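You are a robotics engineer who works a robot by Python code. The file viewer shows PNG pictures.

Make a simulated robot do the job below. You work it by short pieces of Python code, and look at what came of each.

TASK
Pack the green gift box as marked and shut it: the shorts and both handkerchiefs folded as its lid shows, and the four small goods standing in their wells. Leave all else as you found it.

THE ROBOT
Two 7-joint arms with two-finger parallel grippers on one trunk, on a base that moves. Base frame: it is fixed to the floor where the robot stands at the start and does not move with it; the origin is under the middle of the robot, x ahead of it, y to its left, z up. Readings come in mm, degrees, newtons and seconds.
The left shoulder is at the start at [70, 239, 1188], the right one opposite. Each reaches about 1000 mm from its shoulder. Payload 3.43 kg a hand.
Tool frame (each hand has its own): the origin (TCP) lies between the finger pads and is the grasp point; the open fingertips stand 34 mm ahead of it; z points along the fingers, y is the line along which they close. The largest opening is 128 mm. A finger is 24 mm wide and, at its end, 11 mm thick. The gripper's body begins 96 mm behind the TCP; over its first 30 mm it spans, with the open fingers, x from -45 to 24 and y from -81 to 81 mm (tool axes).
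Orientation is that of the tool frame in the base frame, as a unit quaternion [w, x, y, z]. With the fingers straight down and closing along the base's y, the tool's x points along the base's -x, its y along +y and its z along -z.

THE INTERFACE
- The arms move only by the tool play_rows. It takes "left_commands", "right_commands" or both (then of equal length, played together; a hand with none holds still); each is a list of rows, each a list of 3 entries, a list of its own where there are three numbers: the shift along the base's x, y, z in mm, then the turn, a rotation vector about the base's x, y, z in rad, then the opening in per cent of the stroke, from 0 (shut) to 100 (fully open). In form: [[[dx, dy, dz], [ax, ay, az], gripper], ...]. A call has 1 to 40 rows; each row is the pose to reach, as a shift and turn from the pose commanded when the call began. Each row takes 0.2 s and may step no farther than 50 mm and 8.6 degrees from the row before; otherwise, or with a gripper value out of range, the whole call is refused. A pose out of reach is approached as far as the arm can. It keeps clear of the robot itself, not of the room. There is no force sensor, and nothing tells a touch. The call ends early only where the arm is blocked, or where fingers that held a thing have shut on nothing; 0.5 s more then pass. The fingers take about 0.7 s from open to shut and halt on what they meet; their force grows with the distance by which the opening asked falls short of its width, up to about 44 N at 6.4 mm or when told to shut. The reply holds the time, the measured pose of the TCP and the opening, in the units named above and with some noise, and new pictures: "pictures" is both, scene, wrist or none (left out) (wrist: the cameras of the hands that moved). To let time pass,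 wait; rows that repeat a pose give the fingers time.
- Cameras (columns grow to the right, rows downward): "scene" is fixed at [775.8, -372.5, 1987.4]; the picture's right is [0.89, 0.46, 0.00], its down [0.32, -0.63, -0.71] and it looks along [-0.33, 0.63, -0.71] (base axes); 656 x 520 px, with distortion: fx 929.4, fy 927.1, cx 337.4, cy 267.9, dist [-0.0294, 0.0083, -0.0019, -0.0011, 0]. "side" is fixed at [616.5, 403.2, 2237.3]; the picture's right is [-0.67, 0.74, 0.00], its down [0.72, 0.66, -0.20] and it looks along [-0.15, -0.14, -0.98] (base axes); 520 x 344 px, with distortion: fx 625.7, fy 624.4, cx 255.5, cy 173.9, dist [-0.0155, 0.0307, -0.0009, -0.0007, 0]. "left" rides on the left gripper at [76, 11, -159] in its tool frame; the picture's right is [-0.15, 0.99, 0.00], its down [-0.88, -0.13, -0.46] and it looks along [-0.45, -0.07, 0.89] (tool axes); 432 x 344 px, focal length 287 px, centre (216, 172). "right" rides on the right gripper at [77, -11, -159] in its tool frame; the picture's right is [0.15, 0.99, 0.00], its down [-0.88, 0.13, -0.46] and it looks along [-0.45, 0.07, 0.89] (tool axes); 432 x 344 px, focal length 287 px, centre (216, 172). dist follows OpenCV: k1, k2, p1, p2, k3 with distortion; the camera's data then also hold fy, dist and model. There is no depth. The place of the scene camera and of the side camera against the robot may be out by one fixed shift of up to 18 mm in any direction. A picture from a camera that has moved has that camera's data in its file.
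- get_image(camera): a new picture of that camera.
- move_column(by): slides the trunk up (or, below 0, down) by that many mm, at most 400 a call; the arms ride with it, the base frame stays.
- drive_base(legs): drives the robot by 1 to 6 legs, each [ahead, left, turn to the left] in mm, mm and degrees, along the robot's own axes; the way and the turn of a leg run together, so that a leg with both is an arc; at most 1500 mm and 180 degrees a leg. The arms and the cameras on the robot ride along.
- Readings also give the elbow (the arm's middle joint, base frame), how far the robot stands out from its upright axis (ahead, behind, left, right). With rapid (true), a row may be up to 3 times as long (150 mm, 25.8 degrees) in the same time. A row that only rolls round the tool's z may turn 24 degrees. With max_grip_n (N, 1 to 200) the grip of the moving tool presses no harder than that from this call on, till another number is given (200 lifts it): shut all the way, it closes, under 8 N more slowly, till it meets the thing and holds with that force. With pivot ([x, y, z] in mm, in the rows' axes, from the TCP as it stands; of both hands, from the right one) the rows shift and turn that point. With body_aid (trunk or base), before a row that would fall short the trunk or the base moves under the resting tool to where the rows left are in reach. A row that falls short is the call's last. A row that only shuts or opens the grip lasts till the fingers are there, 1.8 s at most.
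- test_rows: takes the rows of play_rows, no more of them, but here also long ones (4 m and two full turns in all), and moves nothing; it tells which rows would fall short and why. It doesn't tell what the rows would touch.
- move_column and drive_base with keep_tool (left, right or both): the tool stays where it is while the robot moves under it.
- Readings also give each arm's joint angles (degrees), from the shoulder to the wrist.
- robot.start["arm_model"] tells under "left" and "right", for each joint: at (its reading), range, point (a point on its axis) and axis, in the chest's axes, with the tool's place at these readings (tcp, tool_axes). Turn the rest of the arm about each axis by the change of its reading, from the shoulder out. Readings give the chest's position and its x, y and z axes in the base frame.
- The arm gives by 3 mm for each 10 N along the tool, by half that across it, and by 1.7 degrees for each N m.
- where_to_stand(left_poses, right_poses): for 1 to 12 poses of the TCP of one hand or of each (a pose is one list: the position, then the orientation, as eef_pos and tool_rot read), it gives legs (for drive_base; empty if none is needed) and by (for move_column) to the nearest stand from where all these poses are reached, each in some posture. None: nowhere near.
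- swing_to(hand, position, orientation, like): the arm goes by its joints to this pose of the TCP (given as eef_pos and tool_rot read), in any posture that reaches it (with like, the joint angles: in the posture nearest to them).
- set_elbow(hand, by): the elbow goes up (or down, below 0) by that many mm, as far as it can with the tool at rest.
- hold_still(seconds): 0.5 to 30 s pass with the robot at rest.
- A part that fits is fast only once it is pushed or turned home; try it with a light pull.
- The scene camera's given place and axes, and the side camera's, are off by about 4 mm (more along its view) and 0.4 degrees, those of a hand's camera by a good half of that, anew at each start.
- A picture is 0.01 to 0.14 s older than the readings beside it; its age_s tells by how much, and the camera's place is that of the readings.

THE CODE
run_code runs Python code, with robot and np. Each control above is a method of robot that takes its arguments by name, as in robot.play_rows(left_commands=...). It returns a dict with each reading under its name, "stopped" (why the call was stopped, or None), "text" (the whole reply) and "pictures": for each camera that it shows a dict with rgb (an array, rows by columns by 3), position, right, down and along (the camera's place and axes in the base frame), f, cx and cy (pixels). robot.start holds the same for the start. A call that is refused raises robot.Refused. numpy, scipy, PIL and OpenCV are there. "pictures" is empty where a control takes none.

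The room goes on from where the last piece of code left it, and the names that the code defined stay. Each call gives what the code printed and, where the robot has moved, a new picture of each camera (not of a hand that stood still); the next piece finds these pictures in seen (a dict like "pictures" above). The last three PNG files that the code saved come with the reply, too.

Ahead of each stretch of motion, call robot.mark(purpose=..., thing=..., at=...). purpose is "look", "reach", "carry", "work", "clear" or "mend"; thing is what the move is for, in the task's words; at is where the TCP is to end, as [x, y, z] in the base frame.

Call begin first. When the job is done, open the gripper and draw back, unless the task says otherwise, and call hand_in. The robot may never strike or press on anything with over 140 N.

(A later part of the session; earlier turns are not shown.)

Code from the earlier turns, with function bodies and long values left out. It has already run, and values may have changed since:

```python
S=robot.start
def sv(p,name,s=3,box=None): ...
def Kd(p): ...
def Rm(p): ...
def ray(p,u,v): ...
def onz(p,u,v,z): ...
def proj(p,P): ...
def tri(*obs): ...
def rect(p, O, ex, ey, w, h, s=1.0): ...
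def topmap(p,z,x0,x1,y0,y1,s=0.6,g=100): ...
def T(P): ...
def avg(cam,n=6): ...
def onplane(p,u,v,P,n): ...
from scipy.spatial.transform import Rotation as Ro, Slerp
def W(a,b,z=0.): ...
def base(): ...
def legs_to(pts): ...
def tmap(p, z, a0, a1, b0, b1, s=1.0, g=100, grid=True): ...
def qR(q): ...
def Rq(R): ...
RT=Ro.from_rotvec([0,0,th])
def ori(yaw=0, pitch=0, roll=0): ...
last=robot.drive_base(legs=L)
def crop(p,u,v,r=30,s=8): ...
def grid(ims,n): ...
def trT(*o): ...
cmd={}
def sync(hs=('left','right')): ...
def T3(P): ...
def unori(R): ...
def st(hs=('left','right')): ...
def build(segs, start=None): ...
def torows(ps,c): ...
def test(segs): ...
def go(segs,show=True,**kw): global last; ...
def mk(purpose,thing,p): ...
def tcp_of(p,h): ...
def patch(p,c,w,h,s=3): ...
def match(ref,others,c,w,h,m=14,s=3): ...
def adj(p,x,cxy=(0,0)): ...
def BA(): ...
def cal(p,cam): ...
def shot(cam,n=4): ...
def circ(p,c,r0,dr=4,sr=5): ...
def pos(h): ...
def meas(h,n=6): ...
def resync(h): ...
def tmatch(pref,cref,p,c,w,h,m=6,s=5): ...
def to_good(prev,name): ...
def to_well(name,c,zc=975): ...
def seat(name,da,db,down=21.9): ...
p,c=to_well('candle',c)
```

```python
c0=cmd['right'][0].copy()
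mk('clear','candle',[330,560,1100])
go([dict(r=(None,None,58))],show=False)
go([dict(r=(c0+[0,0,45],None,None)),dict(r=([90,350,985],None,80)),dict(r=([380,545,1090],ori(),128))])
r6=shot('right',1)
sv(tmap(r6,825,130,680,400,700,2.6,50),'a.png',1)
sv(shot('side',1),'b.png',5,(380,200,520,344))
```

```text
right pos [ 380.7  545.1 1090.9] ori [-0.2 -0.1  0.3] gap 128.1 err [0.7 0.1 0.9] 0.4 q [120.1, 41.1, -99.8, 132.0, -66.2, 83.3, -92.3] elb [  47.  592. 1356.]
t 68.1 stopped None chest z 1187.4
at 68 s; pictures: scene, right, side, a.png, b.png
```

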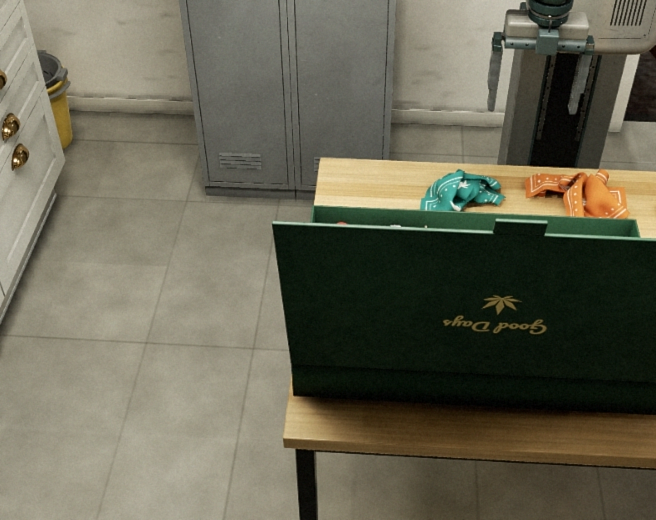

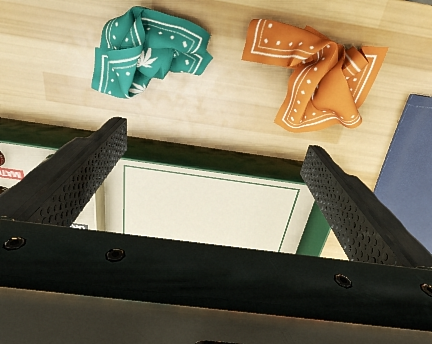

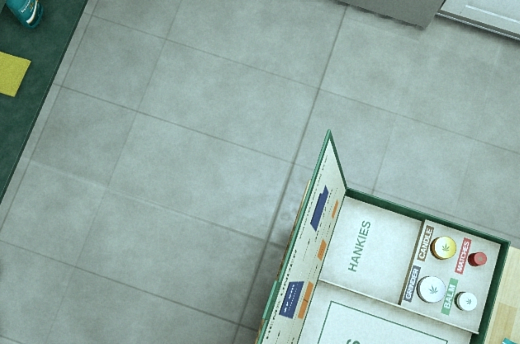

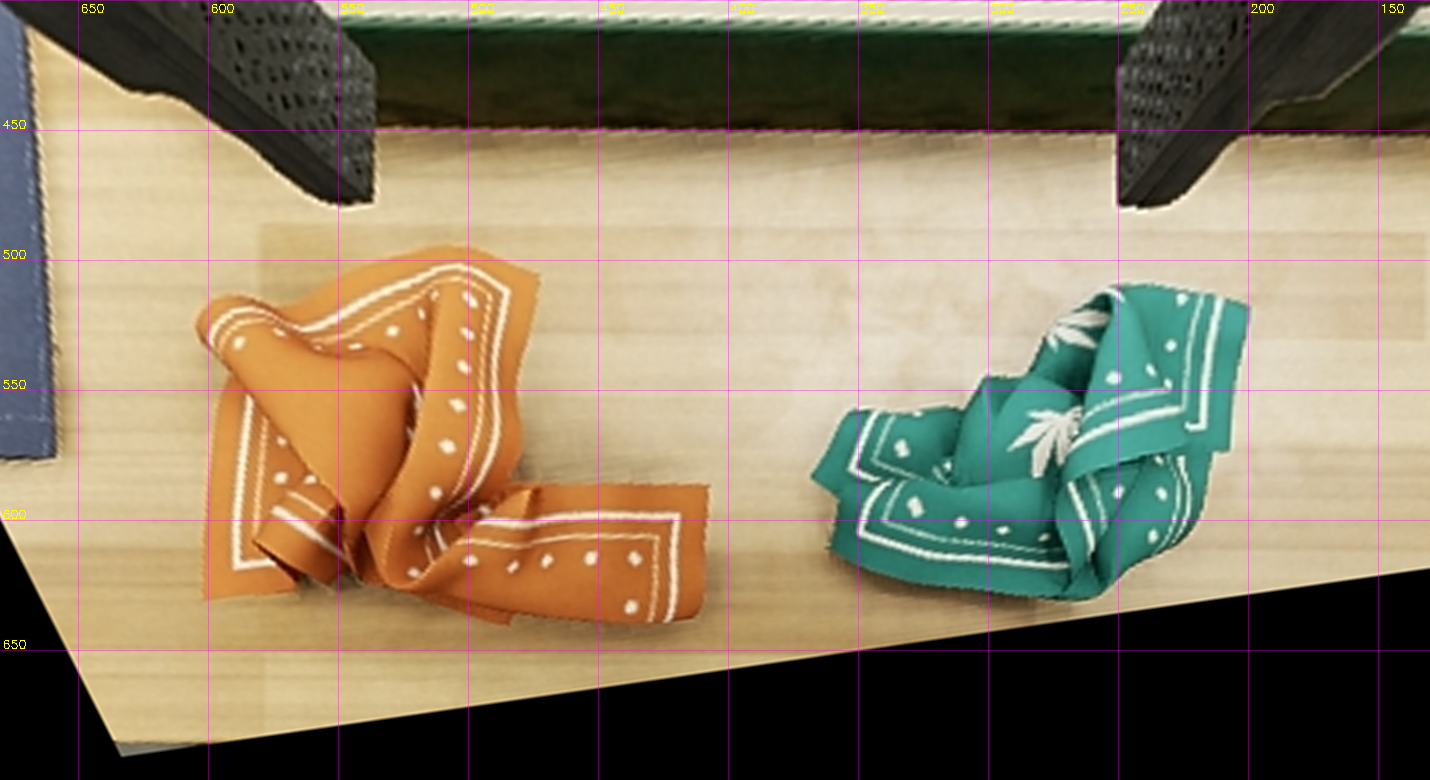

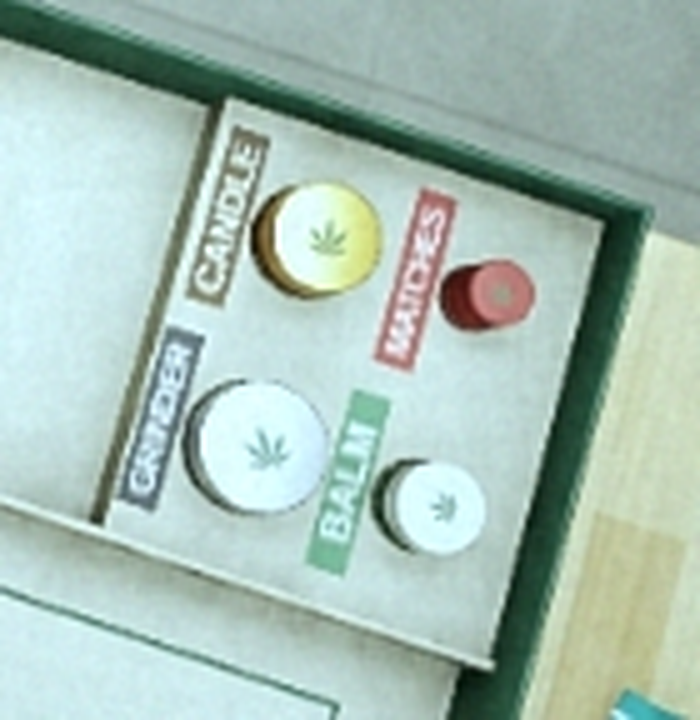

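```python
def drive(pts,keep=None):
    global last
    b0=base(); L=legs_to(pts)
    last=robot.drive_base(legs=L,**({'keep_tool':keep} if keep else {}))
    print('base',np.round(base(),1),last['stopped'])
    for h in ('left','right'):
        P,R=meas(h,1); P2=pos(h); cmd[h][0]=(P+P2)/2; cmd[h][1]=Ro.concatenate([R,qR(last[h+'_tool_rot'])]).mean()
mk('reach','shorts',[845,450,1090])
drive([(850,930,-90),(1005,870,-90)])
st()
l7=shot('left',1);r7=shot('right',1)
sv(tmap(l7,822,700,1700,50,800,1.3),'a.png',1)
sv(tmap(r7,822,550,1250,50,700,1.5),'b.png',1)
```

```text
base [1005.3  866.8  -89.5] None
left pos [1355.9  601.4 1323.7] ori [ 0.3 -0.2 -0. ] gap 128.1 err [-0.   0.6 -0.1] 0.0 q [19.1, 133.5, 23.3, 121.9, -30.4, 98.1, -141.6] elb [1546.  873. 1485.]
right pos [ 843.7  452.  1090.8] ori [0.1 0.1 0.1] gap 128.1 err [ 0.2 -0.2 -0. ] 0.1 q [120.1, 41.1, -99.7, 132.1, -66.4, 83.1, -92.2] elb [ 510.  497. 1356.]
t 72.0 stopped None chest z 1187.4
at 72 s; pictures: scene, right, left, side, a.png, b.png
```

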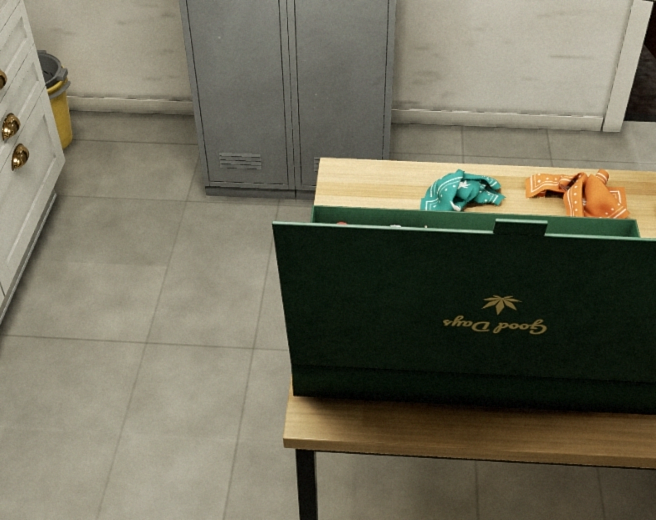

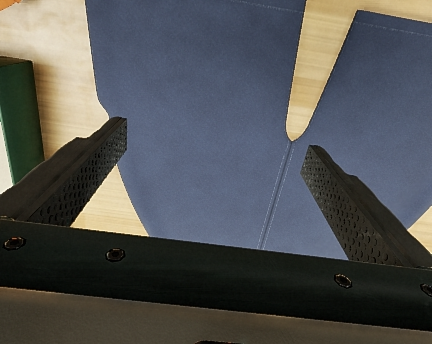

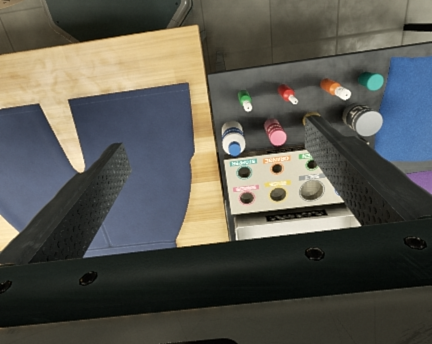

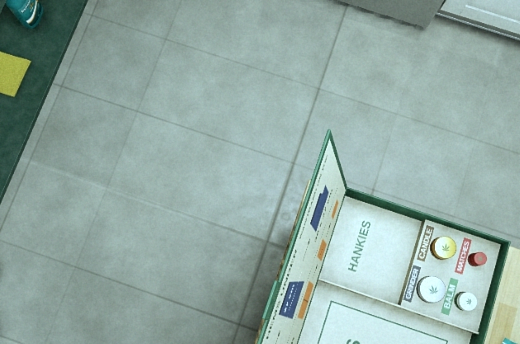

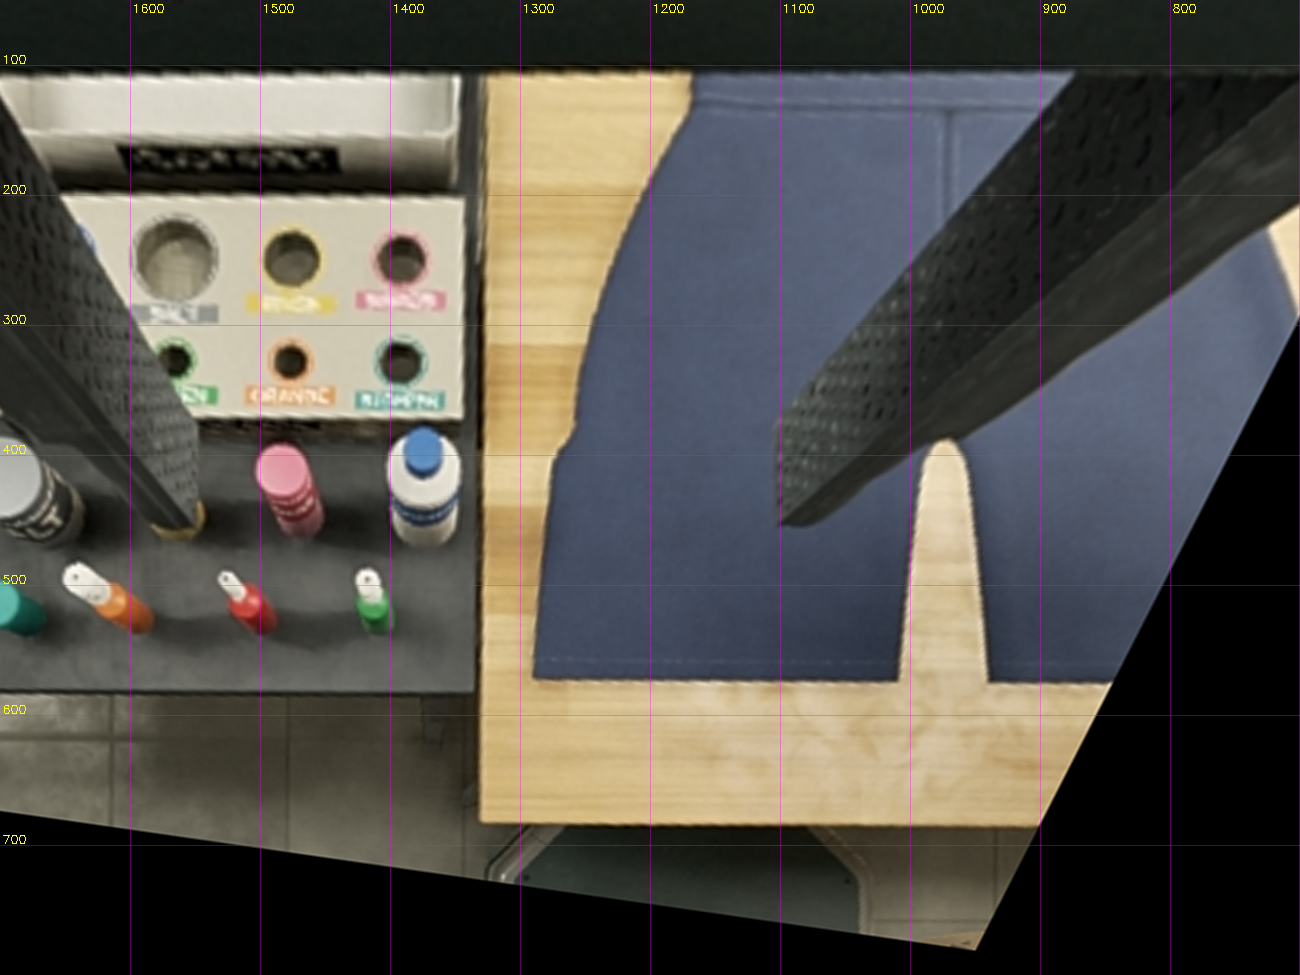

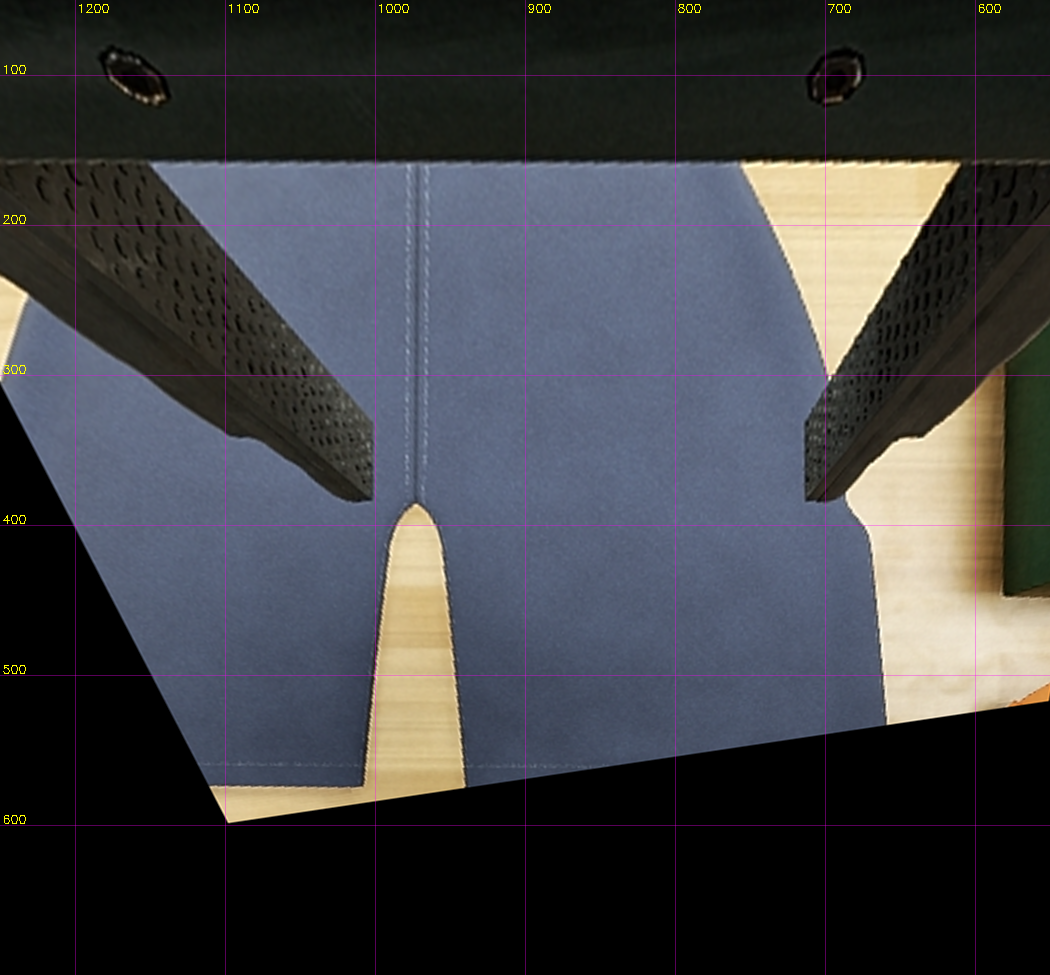

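```python
def tip(a,b,z,R):
    # TCP (table frame) for the mid point of the finger tips at (a,b,z)
    return np.array([a,b,z])-RT.inv().apply(R.apply([0,0,34]))
for pt in (0,6,10,14,18):
    R=ori(0,pt)
    print(pt,end=' ');test([dict(r=(tip(1155,120,900,R),R,45),l=([1278,558,950],ori(),45)),dict(r=(tip(1155,120,821,R),R,45),l=([1278,558,854],ori(),45))])
```

```text
0 14 rows: left hand would fall short: row 5, 6, 7, 8, 9, 10, 11, 12, 13, 14 (row 5: joint 4 at its end (1 is at the shoulder); short by 7.0 mm and 0.0 degrees; the last pose is in reach with the trunk moved by 100.0 mm; with body_aid the robot looks for a place from which the rows are in reach)
right hand would fall short: row 11, 12, 13, 14 (row 11: joint 2 at its end (1 is at the shoulder); short by 15.0 mm and 0.0 degrees; no clear posture reaches the last pose from here; it does with the base 100.0 mm ahead and 0.0 to the left; it does with the tool turned by [-11.0, -28.0, 0.0] degrees about the base axes; with body_aid the robot looks for a place from which the rows are in reach)
6 14 rows: left hand would fall short: row 5, 6, 7, 8, 9, 10, 11, 12, 13, 14 (row 5: joint 4 at its end (1 is at the shoulder); short by 7.0 mm and 0.0 degrees; the last pose is in reach with the trunk moved by 100.0 mm; with body_aid the robot looks for a place from which the rows are in reach)
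10 14 rows: left hand would fall short: row 5, 6, 7, 8, 9, 10, 11, 12, 13, 14 (row 5: joint 4 at its end (1 is at the shoulder); short by 7.0 mm and 0.0 degrees; the last pose is in reach with the trunk moved by 100.0 mm; with body_aid the robot looks for a place from which the rows are in reach)
14 14 rows: left hand would fall short: row 5, 6, 7, 8, 9, 10, 11, 12, 13, 14 (row 5: joint 4 at its end (1 is at the shoulder); short by 7.0 mm and 0.0 degrees; the last pose is in reach with the trunk moved by 100.0 mm; with body_aid the robot looks for a place from which the rows are in reach)
18 14 rows: left hand would fall short: row 5, 6, 7, 8, 9, 10, 11, 12, 13, 14 (row 5: joint 4 at its end (1 is at the shoulder); short by 7.0 mm and 0.0 degrees; the last pose is in reach with the trunk moved by 100.0 mm; with body_aid the robot looks for a place from which the rows are in reach)
at 72 s; pictures: scene, side
```

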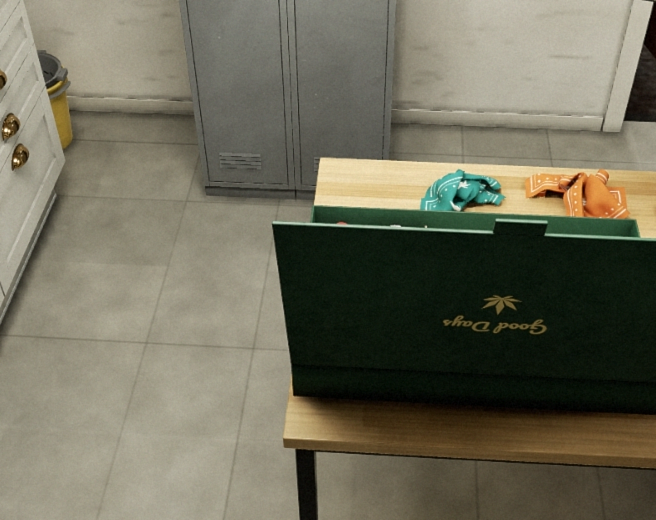

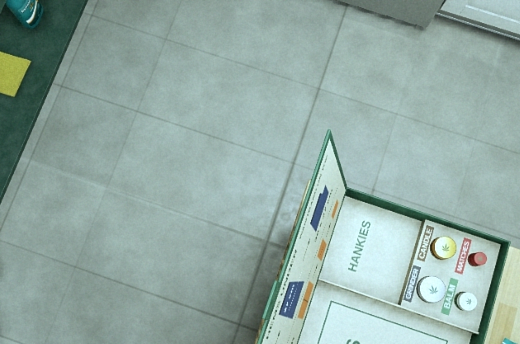

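```python
def xform(segs,Bp,dz=0):
    a,b,h=base(); t=np.radians(h-Bp[2]); Rz=Ro.from_rotvec([0,0,t]); out=[]
    for s in segs:
        s=dict(s)
        for k in 'lr':
            if s.get(k) is not None:
                p,R,g=s[k]
                if p is not None: p=Rz.apply(np.array(p,float)-[Bp[0],Bp[1],dz])+[a,b,0]
                if R is not None: R=Rz*R
                s[k]=(p,R,g)
        out.append(s)
    return out
def testB(segs,Bp,dz=0): print(Bp,dz,end=' '); return test(xform(segs,Bp,dz))
def arc(t,rN=285,rF=162,k=1.0):
    t=np.radians(t)
    return dict(l=([973+rN*np.cos(t),560,854+k*rN*np.sin(t)],ori(),0),r=([973+rF*np.cos(t),118,854+k*rF*np.sin(t)],ori(),0))
pre=[dict(r=([1155,118,930],ori(),45),l=([1278,558,950],ori(),45)),dict(r=([1155,118,854],ori(),45),l=([1278,558,854],ori(),45))]
for Bp in [(1005,867,-75),(1005,867,-70),(1020,885,-65)]:
    testB(pre+[arc(t) for t in range(0,91,15)],Bp)
for Bp in [(780,860,-75),(780,860,-85),(740,850,-80)]:
    testB([arc(t) for t in range(90,181,15)],Bp)
```

```text
(1005, 867, -75) 0 26 rows: left hand would fall short: row 6, 7, 8, 9, 10, 11, 12, 13, 14, 15, 16, 17, 18, 19, 20, 21, 22, 23, 24, 25, 26 (row 6: joint 4 at its end (1 is at the shoulder); short by 37.0 mm and 1.0 degrees; another posture of the arm reaches the last pose; with body_aid the robot looks for a place from which the rows are in reach)
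(1005, 867, -70) 0 26 rows: left hand would fall short: row 6, 7, 8, 9, 11, 12, 13, 14, 15, 16, 17, 18, 19, 20, 21, 22, 23, 24, 25, 26 (row 6: joint 4 at its end (1 is at the shoulder); short by 12.0 mm and 1.0 degrees; another posture of the arm reaches the last pose; with body_aid the robot looks for a place from which the rows are in reach)
(1020, 885, -65) 0 27 rows: left hand would fall short: row 10, 11, 12, 13, 14, 15, 16, 17, 18, 19, 20, 21, 22, 23, 24, 25, 26, 27 (row 10: joint 1, 2 at its end (1 is at the shoulder); short by 9.0 mm and 0.0 degrees; another posture of the arm reaches the last pose; with body_aid the robot looks for a place from which the rows are in reach)
(780, 860, -75) 0 21 rows: left hand would fall short: row 10, 11, 12, 13, 14, 15, 16, 17, 18, 19, 20, 21 (row 10: joint 2 at its end (1 is at the shoulder); short by 38.0 mm and 0.0 degrees; another posture of the arm reaches the last pose; with body_aid the robot looks for a place from which the rows are in reach)
(780, 860, -85) 0 22 rows: left hand would fall short: row 12, 13, 14, 15, 16, 17, 18, 19, 20, 21, 22 (row 12: joint 2 at its end (1 is at the shoulder); short by 23.0 mm and 0.0 degrees; another posture of the arm reaches the last pose; with body_aid the robot looks for a place from which the rows are in reach)
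right hand would fall short: row 10, 11 (row 10: joint 2 at its end (1 is at the shoulder); short by 16.0 mm and 0.0 degrees; another posture of the arm reaches the last pose; with body_aid the robot looks for a place from which the rows are in reach)
(740, 850, -80) 0 22 rows: left hand would fall short: row 12, 13, 14, 15, 16, 17, 18, 19, 20, 21, 22 (row 12: joint 2 at its end (1 is at the shoulder); short by 8.0 mm and 0.0 degrees; another posture of the arm reaches the last pose; with body_aid the robot looks for a place from which the rows are in reach)
right hand would fall short: row 10 (row 10: joint 2 at its end (1 is at the shoulder); short by 10.0 mm and 0.0 degrees; another posture of the arm reaches the last pose; with body_aid the robot looks for a place from which the rows are in reach)
at 72 s; pictures: scene, side
```

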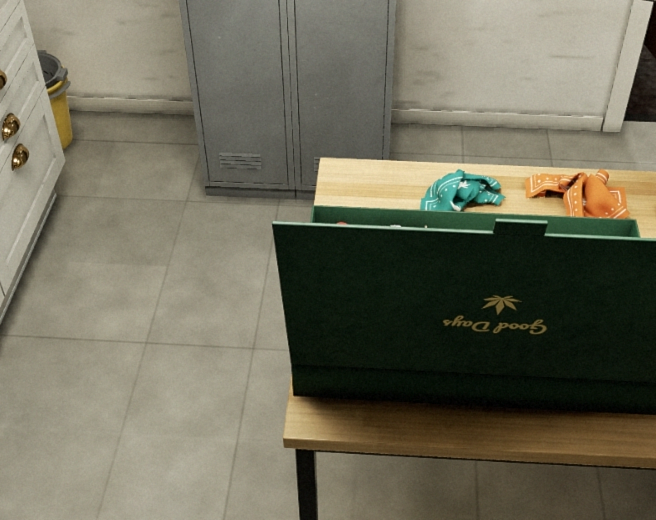

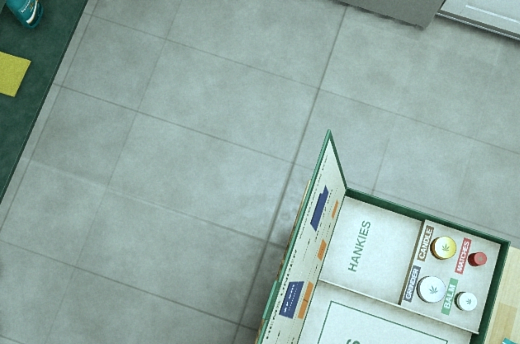

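```python
AM=S['arm_model']
def rod(ax,t):
    K=np.array([[0,-ax[2],ax[1]],[ax[2],0,-ax[0]],[-ax[1],ax[0],0]]); return np.eye(3)+np.sin(t)*K+(1-np.cos(t))*K@K
MD={h:dict(at=np.array(AM[h]['at']),pt=np.array(AM[h]['point']),ax=np.array(AM[h]['axis'])/np.linalg.norm(AM[h]['axis'],axis=1)[:,None],rg=np.array(AM[h]['range']),tcp=np.array(AM[h]['tcp']),R=Ro.from_matrix(np.array(AM[h]['tool_axes']).T).as_matrix()) for h in AM}
def fk(h,q):
    m=MD[h];R=np.eye(3);t=np.zeros(3);pts=[];axs=[]
    for i in range(7):
        pts.append(R@m['pt'][i]+t);axs.append(R@m['ax'][i])
        Ri=rod(m['ax'][i],np.radians(q[i]-m['at'][i])); t=R@(m['pt'][i]-Ri@m['pt'][i])+t; R=R@Ri
    return R@m['tcp']+t,R@m['R'],np.array(pts),np.array(axs)
def chest(Bp,dz):
    Rc=Ro.from_rotvec([0,0,np.radians(Bp[2])]).as_matrix(); return np.array([Bp[0],Bp[1],1187.3+dz])+Rc@[4.5,3.5,0],Rc
def ik(h,P,R,Bp,dz,q0,it=60,null=0.25):
    c,Rc=chest(Bp,dz); Pt=Rc.T@(np.array(P)-c); Rt=Rc.T@(RT.inv()*R).as_matrix(); q=np.array(q0,float); rg=MD[h]['rg']; mid=rg.mean(1);hw=(rg[:,1]-rg[:,0])/2
    for i in range(it):
        p,Rr,pts,axs=fk(h,q); e=np.r_[Pt-p,300*Ro.from_matrix(Rt@Rr.T).as_rotvec()]
        J=np.r_[np.cross(axs,p-pts).T,300*axs.T]; Jp=J.T@np.linalg.inv(J@J.T+100*np.eye(6))
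        g=-((q-mid)/hw)**5*null*(i<it-12)
        dq=Jp@e+(np.eye(7)-np.linalg.pinv(J)@J)@g
        dq*=min(1,0.3/np.abs(dq).max()); q=np.clip(q+np.degrees(dq),rg[:,0],rg[:,1])
    p,Rr,pts,axs=fk(h,q); err=np.linalg.norm(np.r_[Pt-p,300*Ro.from_matrix(Rt@Rr.T).as_rotvec()])
    return q,err,np.minimum(q-rg[:,0],rg[:,1]-q),np.r_[pts[[1,3,5]],[p]]@Rc.T+c
for h in('left','right'):
    q,e,m,pts=ik(h,pos(h),qR(last[h+'_tool_rot']),base(),0,last[h+'_joint angles'],null=0); print(q.round(1),last[h+'_joint angles'],e,pts.round())
def segd(a0,a1,b0,b1):
    t=np.linspace(0,1,12)[:,None]; X=a0+(a1-a0)*t;Y=b0+(b1-b0)*t; return np.linalg.norm(X[:,None]-Y[None],axis=2).min()
Q0=dict(left=[100,35,114,125,95,72,85],right=[100,35,-114,125,-95,72,-85])
def evalp(segs,Bp,dz,q0=None,verb=True):
    q=dict(q0 or Q0);out=[]
    for s in segs:
        ps={};row=[]
        for h in('left','right'):
            if s.get(h[0]) is None: continue
            q[h],e,m,ps[h]=ik(h,s[h[0]][0],s[h[0]][1],Bp,dz,q[h],it=35); row.append(f"{h[0]} e{e:.0f} m{m.min():.0f}(j{m.argmin()+1}) elb{ps[h][1].round().astype(int).tolist()}")
        if len(ps)==2: row.append('d%.0f'%min(segd(ps['left'][i],ps['left'][i+1],ps['right'][j],ps['right'][j+1]) for i in range(3) for j in range(3)))
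        if verb: print('   ',*row)
    return q
for Bp,dz in [((1005,867,-89.5),80),((1005,867,-75),80),((1020,885,-65),100)]:
    print(Bp,dz); evalp(pre+[arc(t) for t in range(30,91,30)],Bp,dz)
for Bp,dz in [((780,860,-75),80),((740,850,-85),80)]:
    print(Bp,dz); evalp([arc(t) for t in range(90,181,30)],Bp,dz)
```

```text
[  18.8  133.7   23.5  122.3  -30.    97.7 -141.5] [19.1, 133.5, 23.3, 121.9, -30.4, 98.1, -141.6] 1.2334059880672333e-13 [[1247.  797. 1188.]
 [1547.  870. 1487.]
 [1356.  601. 1560.]
 [1356.  601. 1324.]]
[120.1  41.7 -99.9 132.8 -66.3  83.2 -92. ] [120.1, 41.1, -99.7, 132.1, -66.4, 83.1, -92.2] 8.60397384999871e-14 [[ 768.  793. 1187.]
 [ 510.  493. 1354.]
 [ 844.  452. 1327.]
 [ 844.  452. 1091.]]
(1005, 867, -89.5) 80
    l e109 m0(j2) elb[1099, 433, 1441] r e62 m0(j2) elb[969, 418, 1208] d250
    l e55 m0(j2) elb[1099, 396, 1311] r e49 m6(j2) elb[925, 406, 1167] d215
    l e188 m0(j2) elb[1098, 493, 1533] r e0 m6(j2) elb[929, 399, 1213] d343
    l e274 m0(j2) elb[1096, 680, 1653] r e0 m20(j2) elb[827, 368, 1256] d389
    l e380 m0(j1) elb[1096, 700, 1659] r e0 m30(j6) elb[743, 364, 1277] d406
(1005, 867, -75) 80
    l e176 m0(j2) elb[1199, 490, 1479] r e0 m29(j2) elb[890, 320, 1224] d416
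    l e197 m0(j2) elb[1211, 445, 1371] r e0 m27(j2) elb[907, 333, 1171] d367
    l e253 m0(j2) elb[1184, 546, 1552] r e0 m34(j6) elb[841, 311, 1226] d446
    l e351 m0(j1) elb[1135, 728, 1659] r e0 m32(j6) elb[776, 307, 1269] d448
    l e458 m0(j1) elb[1135, 728, 1659] r e0 m31(j6) elb[701, 317, 1284] d448
(1020, 885, -65) 100
    l e307 m0(j2) elb[1275, 551, 1506] r e0 m37(j6) elb[876, 295, 1238] d448
    l e335 m0(j2) elb[1294, 510, 1408] r e0 m41(j6) elb[891, 306, 1186] d448
    l e361 m0(j2) elb[1252, 599, 1572] r e0 m36(j6) elb[831, 293, 1237] d448
    l e443 m0(j1) elb[1172, 771, 1679] r e0 m33(j6) elb[769, 295, 1275] d448
    l e543 m0(j1) elb[1172, 771, 1679] r e0 m31(j6) elb[698, 312, 1287] d448
(780, 860, -75) 80
    l e234 m0(j2) elb[913, 709, 1655] r e0 m24(j2) elb[704, 321, 1275] d430
    l e404 m0(j1) elb[910, 721, 1659] r e0 m32(j6) elb[610, 301, 1268] d441
    l e606 m0(j1) elb[910, 721, 1659] r e0 m35(j6) elb[555, 301, 1232] d448
    l e772 m0(j2) elb[955, 554, 1567] r e0 m40(j6) elb[547, 309, 1180] d448
(740, 850, -85) 80
    l e147 m0(j2) elb[846, 665, 1651] r e88 m0(j2) elb[739, 395, 1257] d334
    l e321 m0(j1) elb[844, 691, 1659] r e98 m0(j2) elb[739, 396, 1242] d289
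    l e522 m0(j2) elb[846, 664, 1651] r e134 m0(j2) elb[739, 398, 1219] d293
    l e616 m0(j2) elb[867, 434, 1460] r e164 m0(j2) elb[739, 403, 1189] d276
at 72 s; pictures: none, as the robot has not moved
```

```python
def ik(h,P,R,Bp,dz,q0,it=60,null=0.25):
    c,Rc=chest(Bp,dz); Pt=Rc.T@(np.array(P)-c); Rt=Rc.T@(RT.inv()*R).as_matrix(); q=np.array(q0,float); rg=MD[h]['rg']; mid=rg.mean(1);hw=(rg[:,1]-rg[:,0])/2
    for i in range(it):
        p,Rr,pts,axs=fk(h,q); e=np.r_[Pt-p,300*Ro.from_matrix(Rt@Rr.T).as_rotvec()]
        J=np.r_[np.cross(axs,p-pts).T,300*axs.T]; g=-((q-mid)/hw)**5*null*(i<it-10)
        for k in range(2):
            Jp=J.T@np.linalg.inv(J@J.T+100*np.eye(6)); dq=Jp@e+(np.eye(7)-np.linalg.pinv(J)@J)@g
            blk=((q<=rg[:,0]+1e-6)&(dq<0))|((q>=rg[:,1]-1e-6)&(dq>0))
            if not blk.any(): break
            J=J*(~blk); g=g*(~blk)
        dq*=min(1,0.3/max(1e-9,np.abs(dq).max())); q=np.clip(q+np.degrees(dq),rg[:,0],rg[:,1])
    p,Rr,pts,axs=fk(h,q); err=np.linalg.norm(np.r_[Pt-p,300*Ro.from_matrix(Rt@Rr.T).as_rotvec()])
    return q,err,np.minimum(q-rg[:,0],rg[:,1]-q),np.r_[pts[[1,3,5]],[p]]@Rc.T+c
rng=np.random.default_rng(0)
def fam(h,P,R,Bp,dz,n=25):
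    out=[]
    for i in range(n):
        q,e,m,pts=ik(h,P,R,Bp,dz,rng.uniform(*MD[h]['rg'].T),it=70)
        if e<1 and not any(np.abs(q-o[0]).max()<15 for o in out): out.append((q,m.min(),pts[1]))
    for o in out: print(o[0].round(),round(o[1]),o[2].round())
fam('left',[1278,558,854],ori(),(1005,867,-75),80);print()
fam('left',[973,558,1130],ori(),(1005,867,-75),80);print()
fam('left',[1200,450,900],ori(),(1005,867,-90),0)
```

```text
[  69.   44. -102.  137. -120.   84.  -99.] 7 [1602.  637. 1144.]
[ 66.  45. -98. 137.  60. -86.  80.] 7 [1602.  645. 1130.]

[115.  -5. -91. 124. -70.  74. -69.] 18 [1289.  472. 1449.]
[115.  -5. -91. 124. 110. -74. 111.] 18 [1289.  471. 1448.]

[  90.   46. -100.  137.  -98.   83.  -89.] 7 [1534.  476. 1181.]
[ 87.  47. -98. 137.  82. -85.  91.] 7 [1535.  478. 1171.]
[-61. 146.  42. 137. -95.  52. -85.] 1 [1466.  461. 1344.]
at 72 s; pictures: none, as the robot has not moved
```

```python
Q0=dict(left=[95,40,-100,130,-98,83,-89],right=[100,35,-114,125,-95,72,-85])
for Bp,dz in [((1005,867,-75),60),((1020,890,-65),60),((1005,867,-70),100)]:
    print(Bp,dz); evalp(pre+[arc(t) for t in range(30,91,30)],Bp,dz)
for Bp,dz in [((780,860,-75),60),((740,860,-70),60),((740,860,-65),60)]:
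    print(Bp,dz); evalp([arc(t) for t in range(90,181,30)],Bp,dz)
```

```text
(1005, 867, -75) 60
    l e1 m0(j4) elb[1607, 611, 1244] r e0 m30(j2) elb[887, 318, 1216] d425
    l e0 m5(j4) elb[1604, 629, 1144] r e0 m28(j2) elb[901, 328, 1164] d419
    l e6 m0(j4) elb[1557, 553, 1239] r e0 m33(j6) elb[839, 310, 1219] d403
    l e0 m6(j4) elb[1443, 504, 1401] r e0 m31(j6) elb[775, 307, 1262] d329
    l e0 m19(j2) elb[1293, 485, 1455] r e0 m30(j6) elb[701, 318, 1277] d214
(1020, 890, -65) 60
    l e0 m11(j4) elb[1597, 650, 1248] r e0 m35(j6) elb[874, 297, 1222] d429
    l e0 m16(j4) elb[1593, 658, 1162] r e0 m39(j6) elb[885, 305, 1170] d433
    l e0 m10(j4) elb[1549, 604, 1297] r e0 m34(j6) elb[830, 296, 1222] d387
    l e0 m17(j4) elb[1446, 569, 1408] r e0 m30(j6) elb[770, 300, 1260] d302
    l e0 m10(j2) elb[1302, 551, 1453] r e0 m29(j6) elb[700, 317, 1270] d183
(1005, 867, -70) 100
    l e0 m5(j4) elb[1603, 633, 1240] r e0 m37(j6) elb[877, 298, 1235] d437
    l e0 m12(j4) elb[1595, 653, 1157] r e0 m35(j2) elb[893, 311, 1182] d430
    l e0 m3(j4) elb[1553, 572, 1286] r e0 m36(j6) elb[831, 292, 1236] d405
    l e0 m8(j4) elb[1442, 515, 1412] r e0 m33(j6) elb[767, 291, 1277] d323
    l e0 m14(j2) elb[1292, 491, 1464] r e0 m32(j6) elb[693, 304, 1290] d203
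(780, 860, -75) 60
    l e0 m2(j4) elb[1309, 569, 1414] r e0 m24(j2) elb[703, 321, 1267] d331
    l e0 m10(j4) elb[1147, 477, 1421] r e0 m31(j6) elb[610, 302, 1261] d244
    l e0 m12(j2) elb[1026, 429, 1319] r e0 m34(j6) elb[553, 300, 1225] d164
    l e0 m8(j2) elb[1000, 439, 1139] r e0 m39(j6) elb[543, 307, 1173] d181
(740, 860, -70) 60
    l e0 m5(j4) elb[1303, 625, 1406] r e0 m26(j2) elb[695, 311, 1267] d349
    l e0 m9(j4) elb[1156, 516, 1417] r e0 m31(j6) elb[600, 286, 1261] d266
    l e0 m13(j2) elb[1035, 454, 1320] r e0 m34(j6) elb[542, 282, 1225] d185
    l e0 m10(j2) elb[1007, 459, 1140] r e0 m39(j6) elb[531, 288, 1173] d199
(740, 860, -65) 60
    l e0 m9(j4) elb[1298, 646, 1410] r e0 m29(j6) elb[679, 284, 1273] d362
    l e0 m12(j4) elb[1158, 541, 1419] r e0 m31(j6) elb[590, 267, 1263] d264
    l e0 m10(j2) elb[1042, 476, 1318] r e0 m34(j6) elb[534, 266, 1226] d178
    l e0 m6(j2) elb[1015, 484, 1133] r e0 m39(j6) elb[522, 272, 1175] d196
at 72 s; pictures: none, as the robot has not moved
```

```python
def score(segs,Bp,dz,q0=None):
    q=dict(q0 or Q0);ms=[];d=999
    for s in segs:
        ps={}
        for h in('left','right'):
            if s.get(h[0]) is None: continue
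            q[h],e,m,ps[h]=ik(h,s[h[0]][0],s[h[0]][1],Bp,dz,q[h],it=28); m[3]=min(m[3],q[h][3]-20); ms.append((round(m.min()-e),h[0]+str(m.argmin()+1)))
        if len(ps)==2: d=min(d,min(segd(ps['left'][i],ps['left'][i+1],ps['right'][j],ps['right'][j+1]) for i in range(3) for j in range(3)))
    return min(ms),round(d)
def arc(t,rN=285,rF=162,k=1.0):
    s=np.sin(np.radians(t)); c=np.cos(np.radians(t)); Rl=ori(0,-12*s); Rr=ori(0,12*s)
    return dict(l=(tip(973+rN*c,560,821+k*rN*s,Rl),Rl,0),r=(tip(973+rF*c,118,821+k*rF*s,Rr),Rr,0))
import itertools,time
t0=time.time();res=[]
for a,b,h,dz in itertools.product((1005,1040),(890,920),(-75,-65),(50,120)):
    res.append((score(pre+[arc(t) for t in (45,90)],(a,b,h),dz),a,b,h,dz))
for r in sorted(res)[::-1][:6]: print(r)
res=[]
for a,b,h,dz in itertools.product((720,780),(880,910),(-78,-68),(50,120)):
    res.append((score([arc(t) for t in (90,135,180)],(a,b,h),dz),a,b,h,dz))
for r in sorted(res)[::-1][:8]: print(r)
print(time.time()-t0)
```

```text
(((11, 'l4'), 211), 1005, 890, -65, 50)
(((11, 'l2'), 216), 1005, 920, -65, 50)
(((10, 'l2'), 219), 1005, 920, -65, 120)
(((10, 'l2'), 215), 1005, 890, -65, 120)
(((7, 'l2'), 188), 1040, 890, -65, 50)
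(((6, 'r4'), 213), 1040, 920, -75, 50)
(((13, 'l2'), 223), 720, 880, -68, 120)
(((13, 'l2'), 203), 720, 910, -68, 120)
(((13, 'l2'), 167), 780, 910, -78, 120)
(((12, 'l2'), 149), 780, 910, -78, 50)
(((11, 'r2'), 185), 720, 880, -78, 50)
(((11, 'l2'), 197), 720, 880, -68, 50)
(((11, 'l2'), 183), 720, 910, -68, 50)
(((11, 'l2'), 168), 780, 880, -78, 50)
1.7885401248931885
at 72 s; pictures: none, as the robot has not moved
```

```python
def refresh(hs=('left','right')):
    for h in hs:
        P,R=meas(h,1); cmd[h][0]=(P+pos(h))/2; cmd[h][1]=Ro.concatenate([R,qR(last[h+'_tool_rot'])]).mean()
def column(by,keep=None):
    global last
    last=robot.move_column(by=by,**({'keep_tool':keep} if keep else {})); print('column',last['stopped'],last['chest position'][2]); refresh()
def swing(h,P,R,like=None):
    global last
    last=robot.swing_to(hand=h,position=W(*P).tolist(),orientation=Rq(R),**({'like':[float(x) for x in like]} if like is not None else {}))
    cmd[h][0]=np.array(P,float);cmd[h][1]=R; st((h,))
def DZ(): return last['chest position'][2]-1187.3
mk('reach','shorts',[1270,545,1020])
drive([(1005,900,-67)])
column(70)
q,e,m,pts=ik('left',[1265,535,1020],ori(),base(),DZ(),Q0['left']);print(q.round(),e,m.round())
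swing('left',[1265,535,1020],ori(),q)
```

```text
base [1005.2  902.6  -67.5] None
column None 1257.2
[  99.   31. -101.  130.  -88.   80. -105.] 2.011361846352234e-13 [71. 54. 46. 14. 76. 35. 67.]
left pos [1264.9  534.5 1020. ] ori [-0.1  0.1  0.1] gap 128.1 err [-0.1 -0.5  0. ] 0.2 q [97.0, 31.6, -98.0, 130.2, -88.5, 82.7, -104.4] elb [1579.  654. 1299.]
t 81.9 stopped None chest z 1256.3
at 82 s; pictures: scene, right, left, side
```

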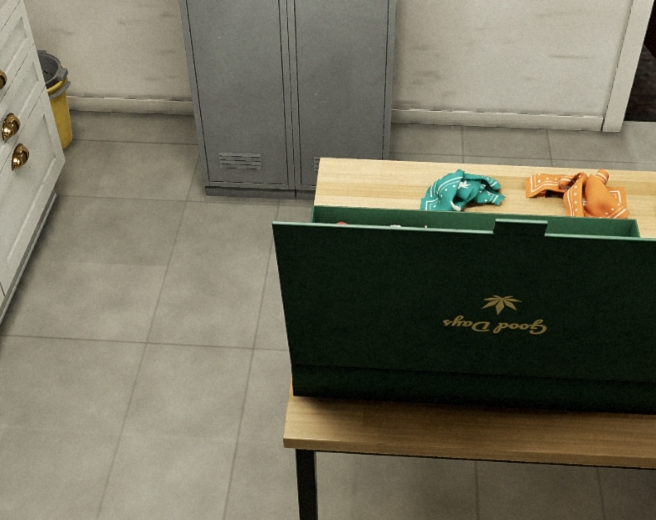

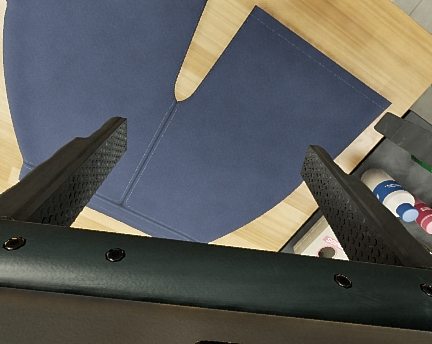

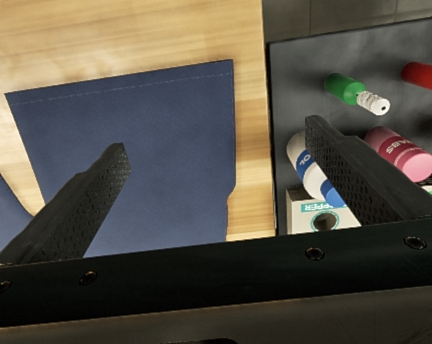

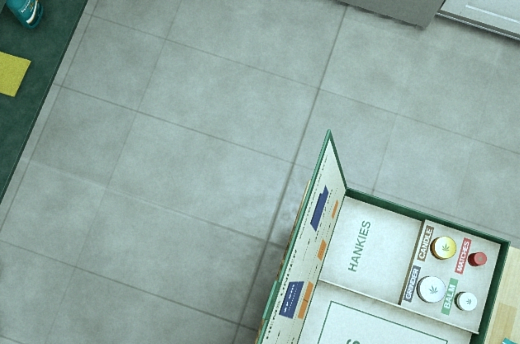

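```python
l8=shot('left',1);r8=shot('right',1)
sv(np.hstack([tmap(r8,822,700,1350,50,650,1.3,50),tmap(l8,822,1000,1350,50,650,1.3,50)]),'a.png',1)
sg=[dict(r=([1145,135,930],ori(),45),l=([1278,556,915],ori(),45))]
test(sg)
mk('reach','shorts',[1278,556,855])
go(sg)
l9=shot('left',1);r9=shot('right',1)
sv(np.hstack([tmap(r9,822,1070,1230,50,220,4,10),tmap(l9,822,1200,1360,470,640,4,10)]),'b.png',1)
```

```text
10 rows: every row is in reach
left pos [1278.4  556.6  915.5] ori [-0.1  0.2  0. ] gap 45.1 err [0.4 0.6 0.5] 0.2 q [87.0, 33.5, -106.2, 131.5, -104.3, 78.5, -102.7] elb [1589.  664. 1229.]
right pos [1144.4  134.5  930.4] ori [ 0.2 -0.4  0.1] gap 80.0 err [-0.6 -0.5  0.4] 0.4 q [90.5, 18.6, -107.9, 59.2, -80.2, 75.1, -118.4] elb [ 870.  322. 1252.]
t 84.5 stopped None chest z 1257.9
at 85 s; pictures: scene, right, left, side, a.png, b.png
```

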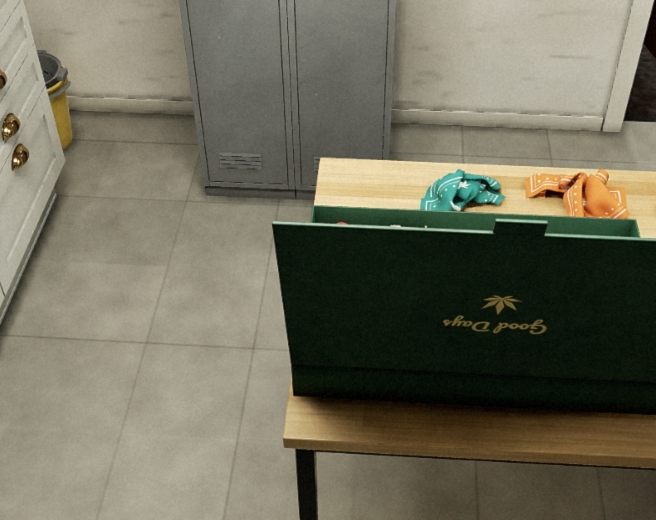

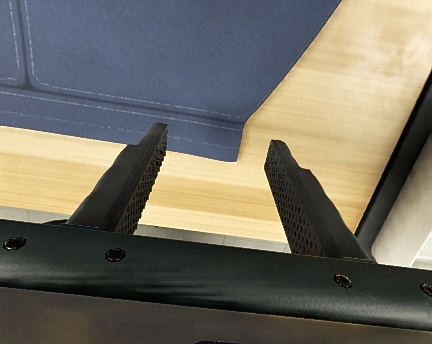

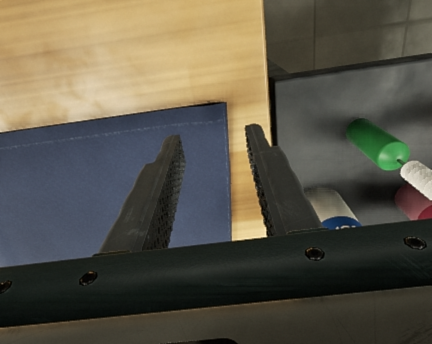

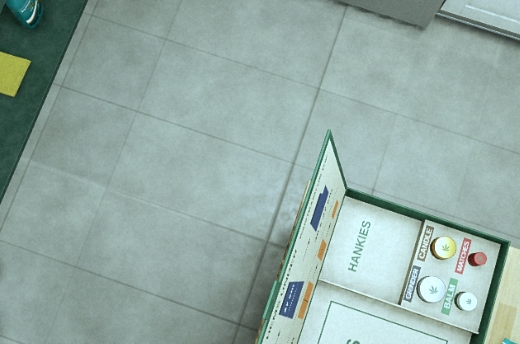

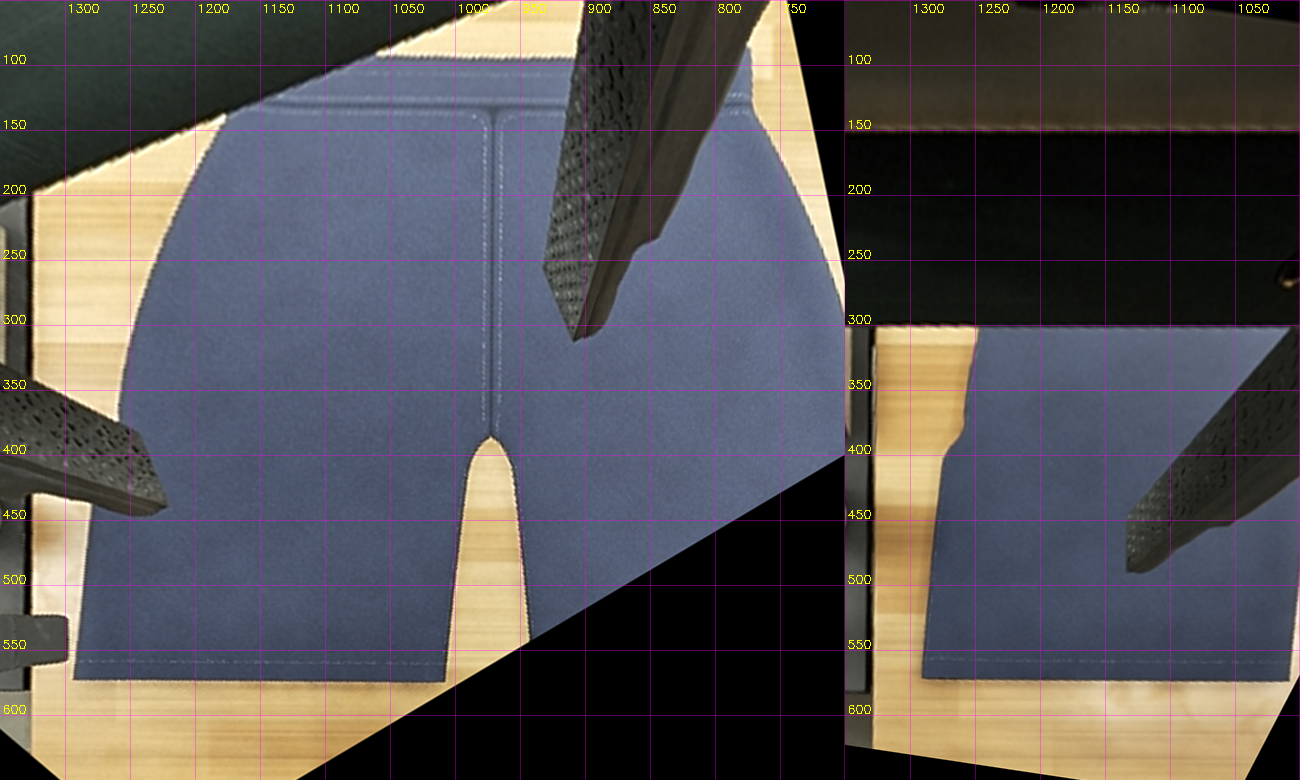

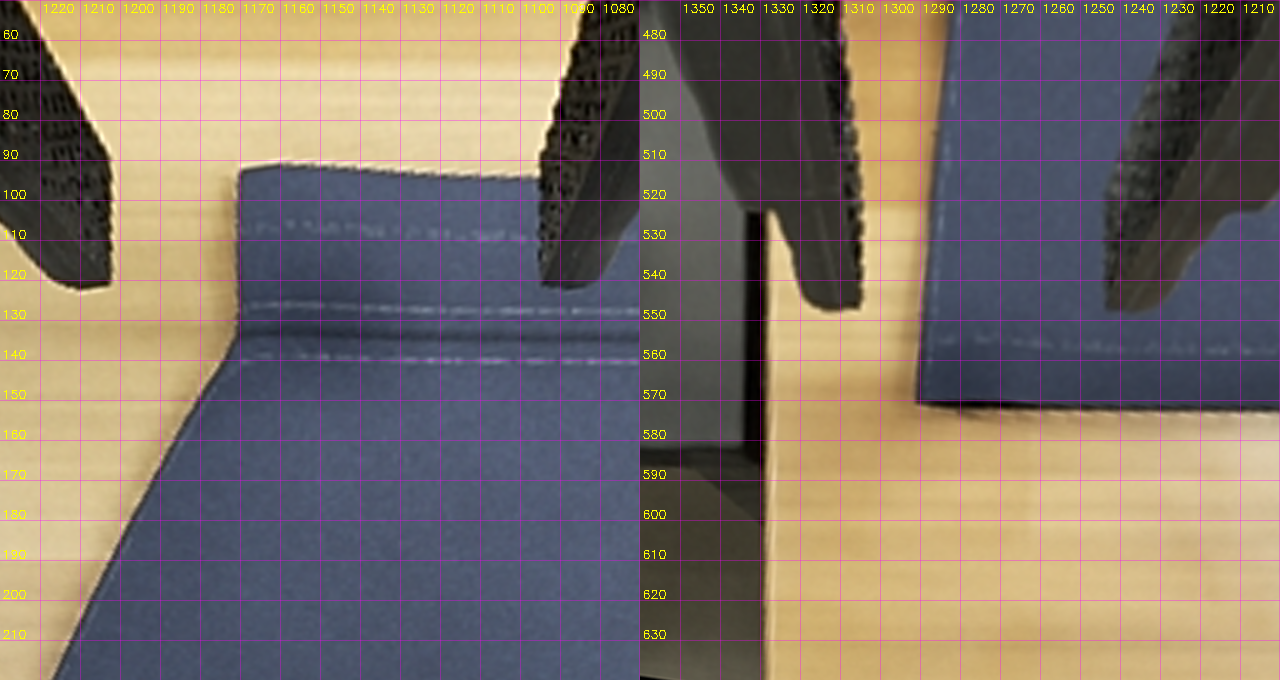

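```python
mk('reach','shorts',[1278,556,854])
go([dict(r=([1157.5,114,868],ori(),45),l=([1277.5,556,868],ori(),45),v=30),dict(r=([1157.5,114,854],ori(),45),l=([1277.5,556,854],ori(),45),v=7)],max_grip_n=200)
def both(name='a.png',s=2):
    L_,R_=shot('left',1),shot('right',1); sv(np.hstack([L_['rgb'][::-1,::-1],R_['rgb'][::-1,::-1]]),name,s); return L_,R_
def zoom(L_,R_,name='b.png'):
    sv(np.hstack([p['rgb'][60:220,130:300][::-1,::-1] for p in (L_,R_)]),name,4)
lA,rA=shot('left',1),shot('right',1); zoom(lA,rA,'a.png')
```

```text
left pos [1278.   556.6  856.4] ori [-0.1  0.1  0.2] gap 44.9 err [0.5 0.6 2.4] 0.3 q [80.7, 32.8, -109.3, 127.6, -111.8, 75.9, -103.7] elb [1584.  666. 1187.]
right pos [1158.3  113.   856.7] ori [ 0.1 -0.1  0.3] gap 45.1 err [ 0.8 -1.   2.7] 0.3 q [82.6, 11.4, -107.4, 42.0, -80.9, 72.2, -127.4] elb [ 921.  336. 1194.]
t 86.7 stopped None chest z 1258.1
at 87 s; pictures: scene, right, left, side, a.png
```

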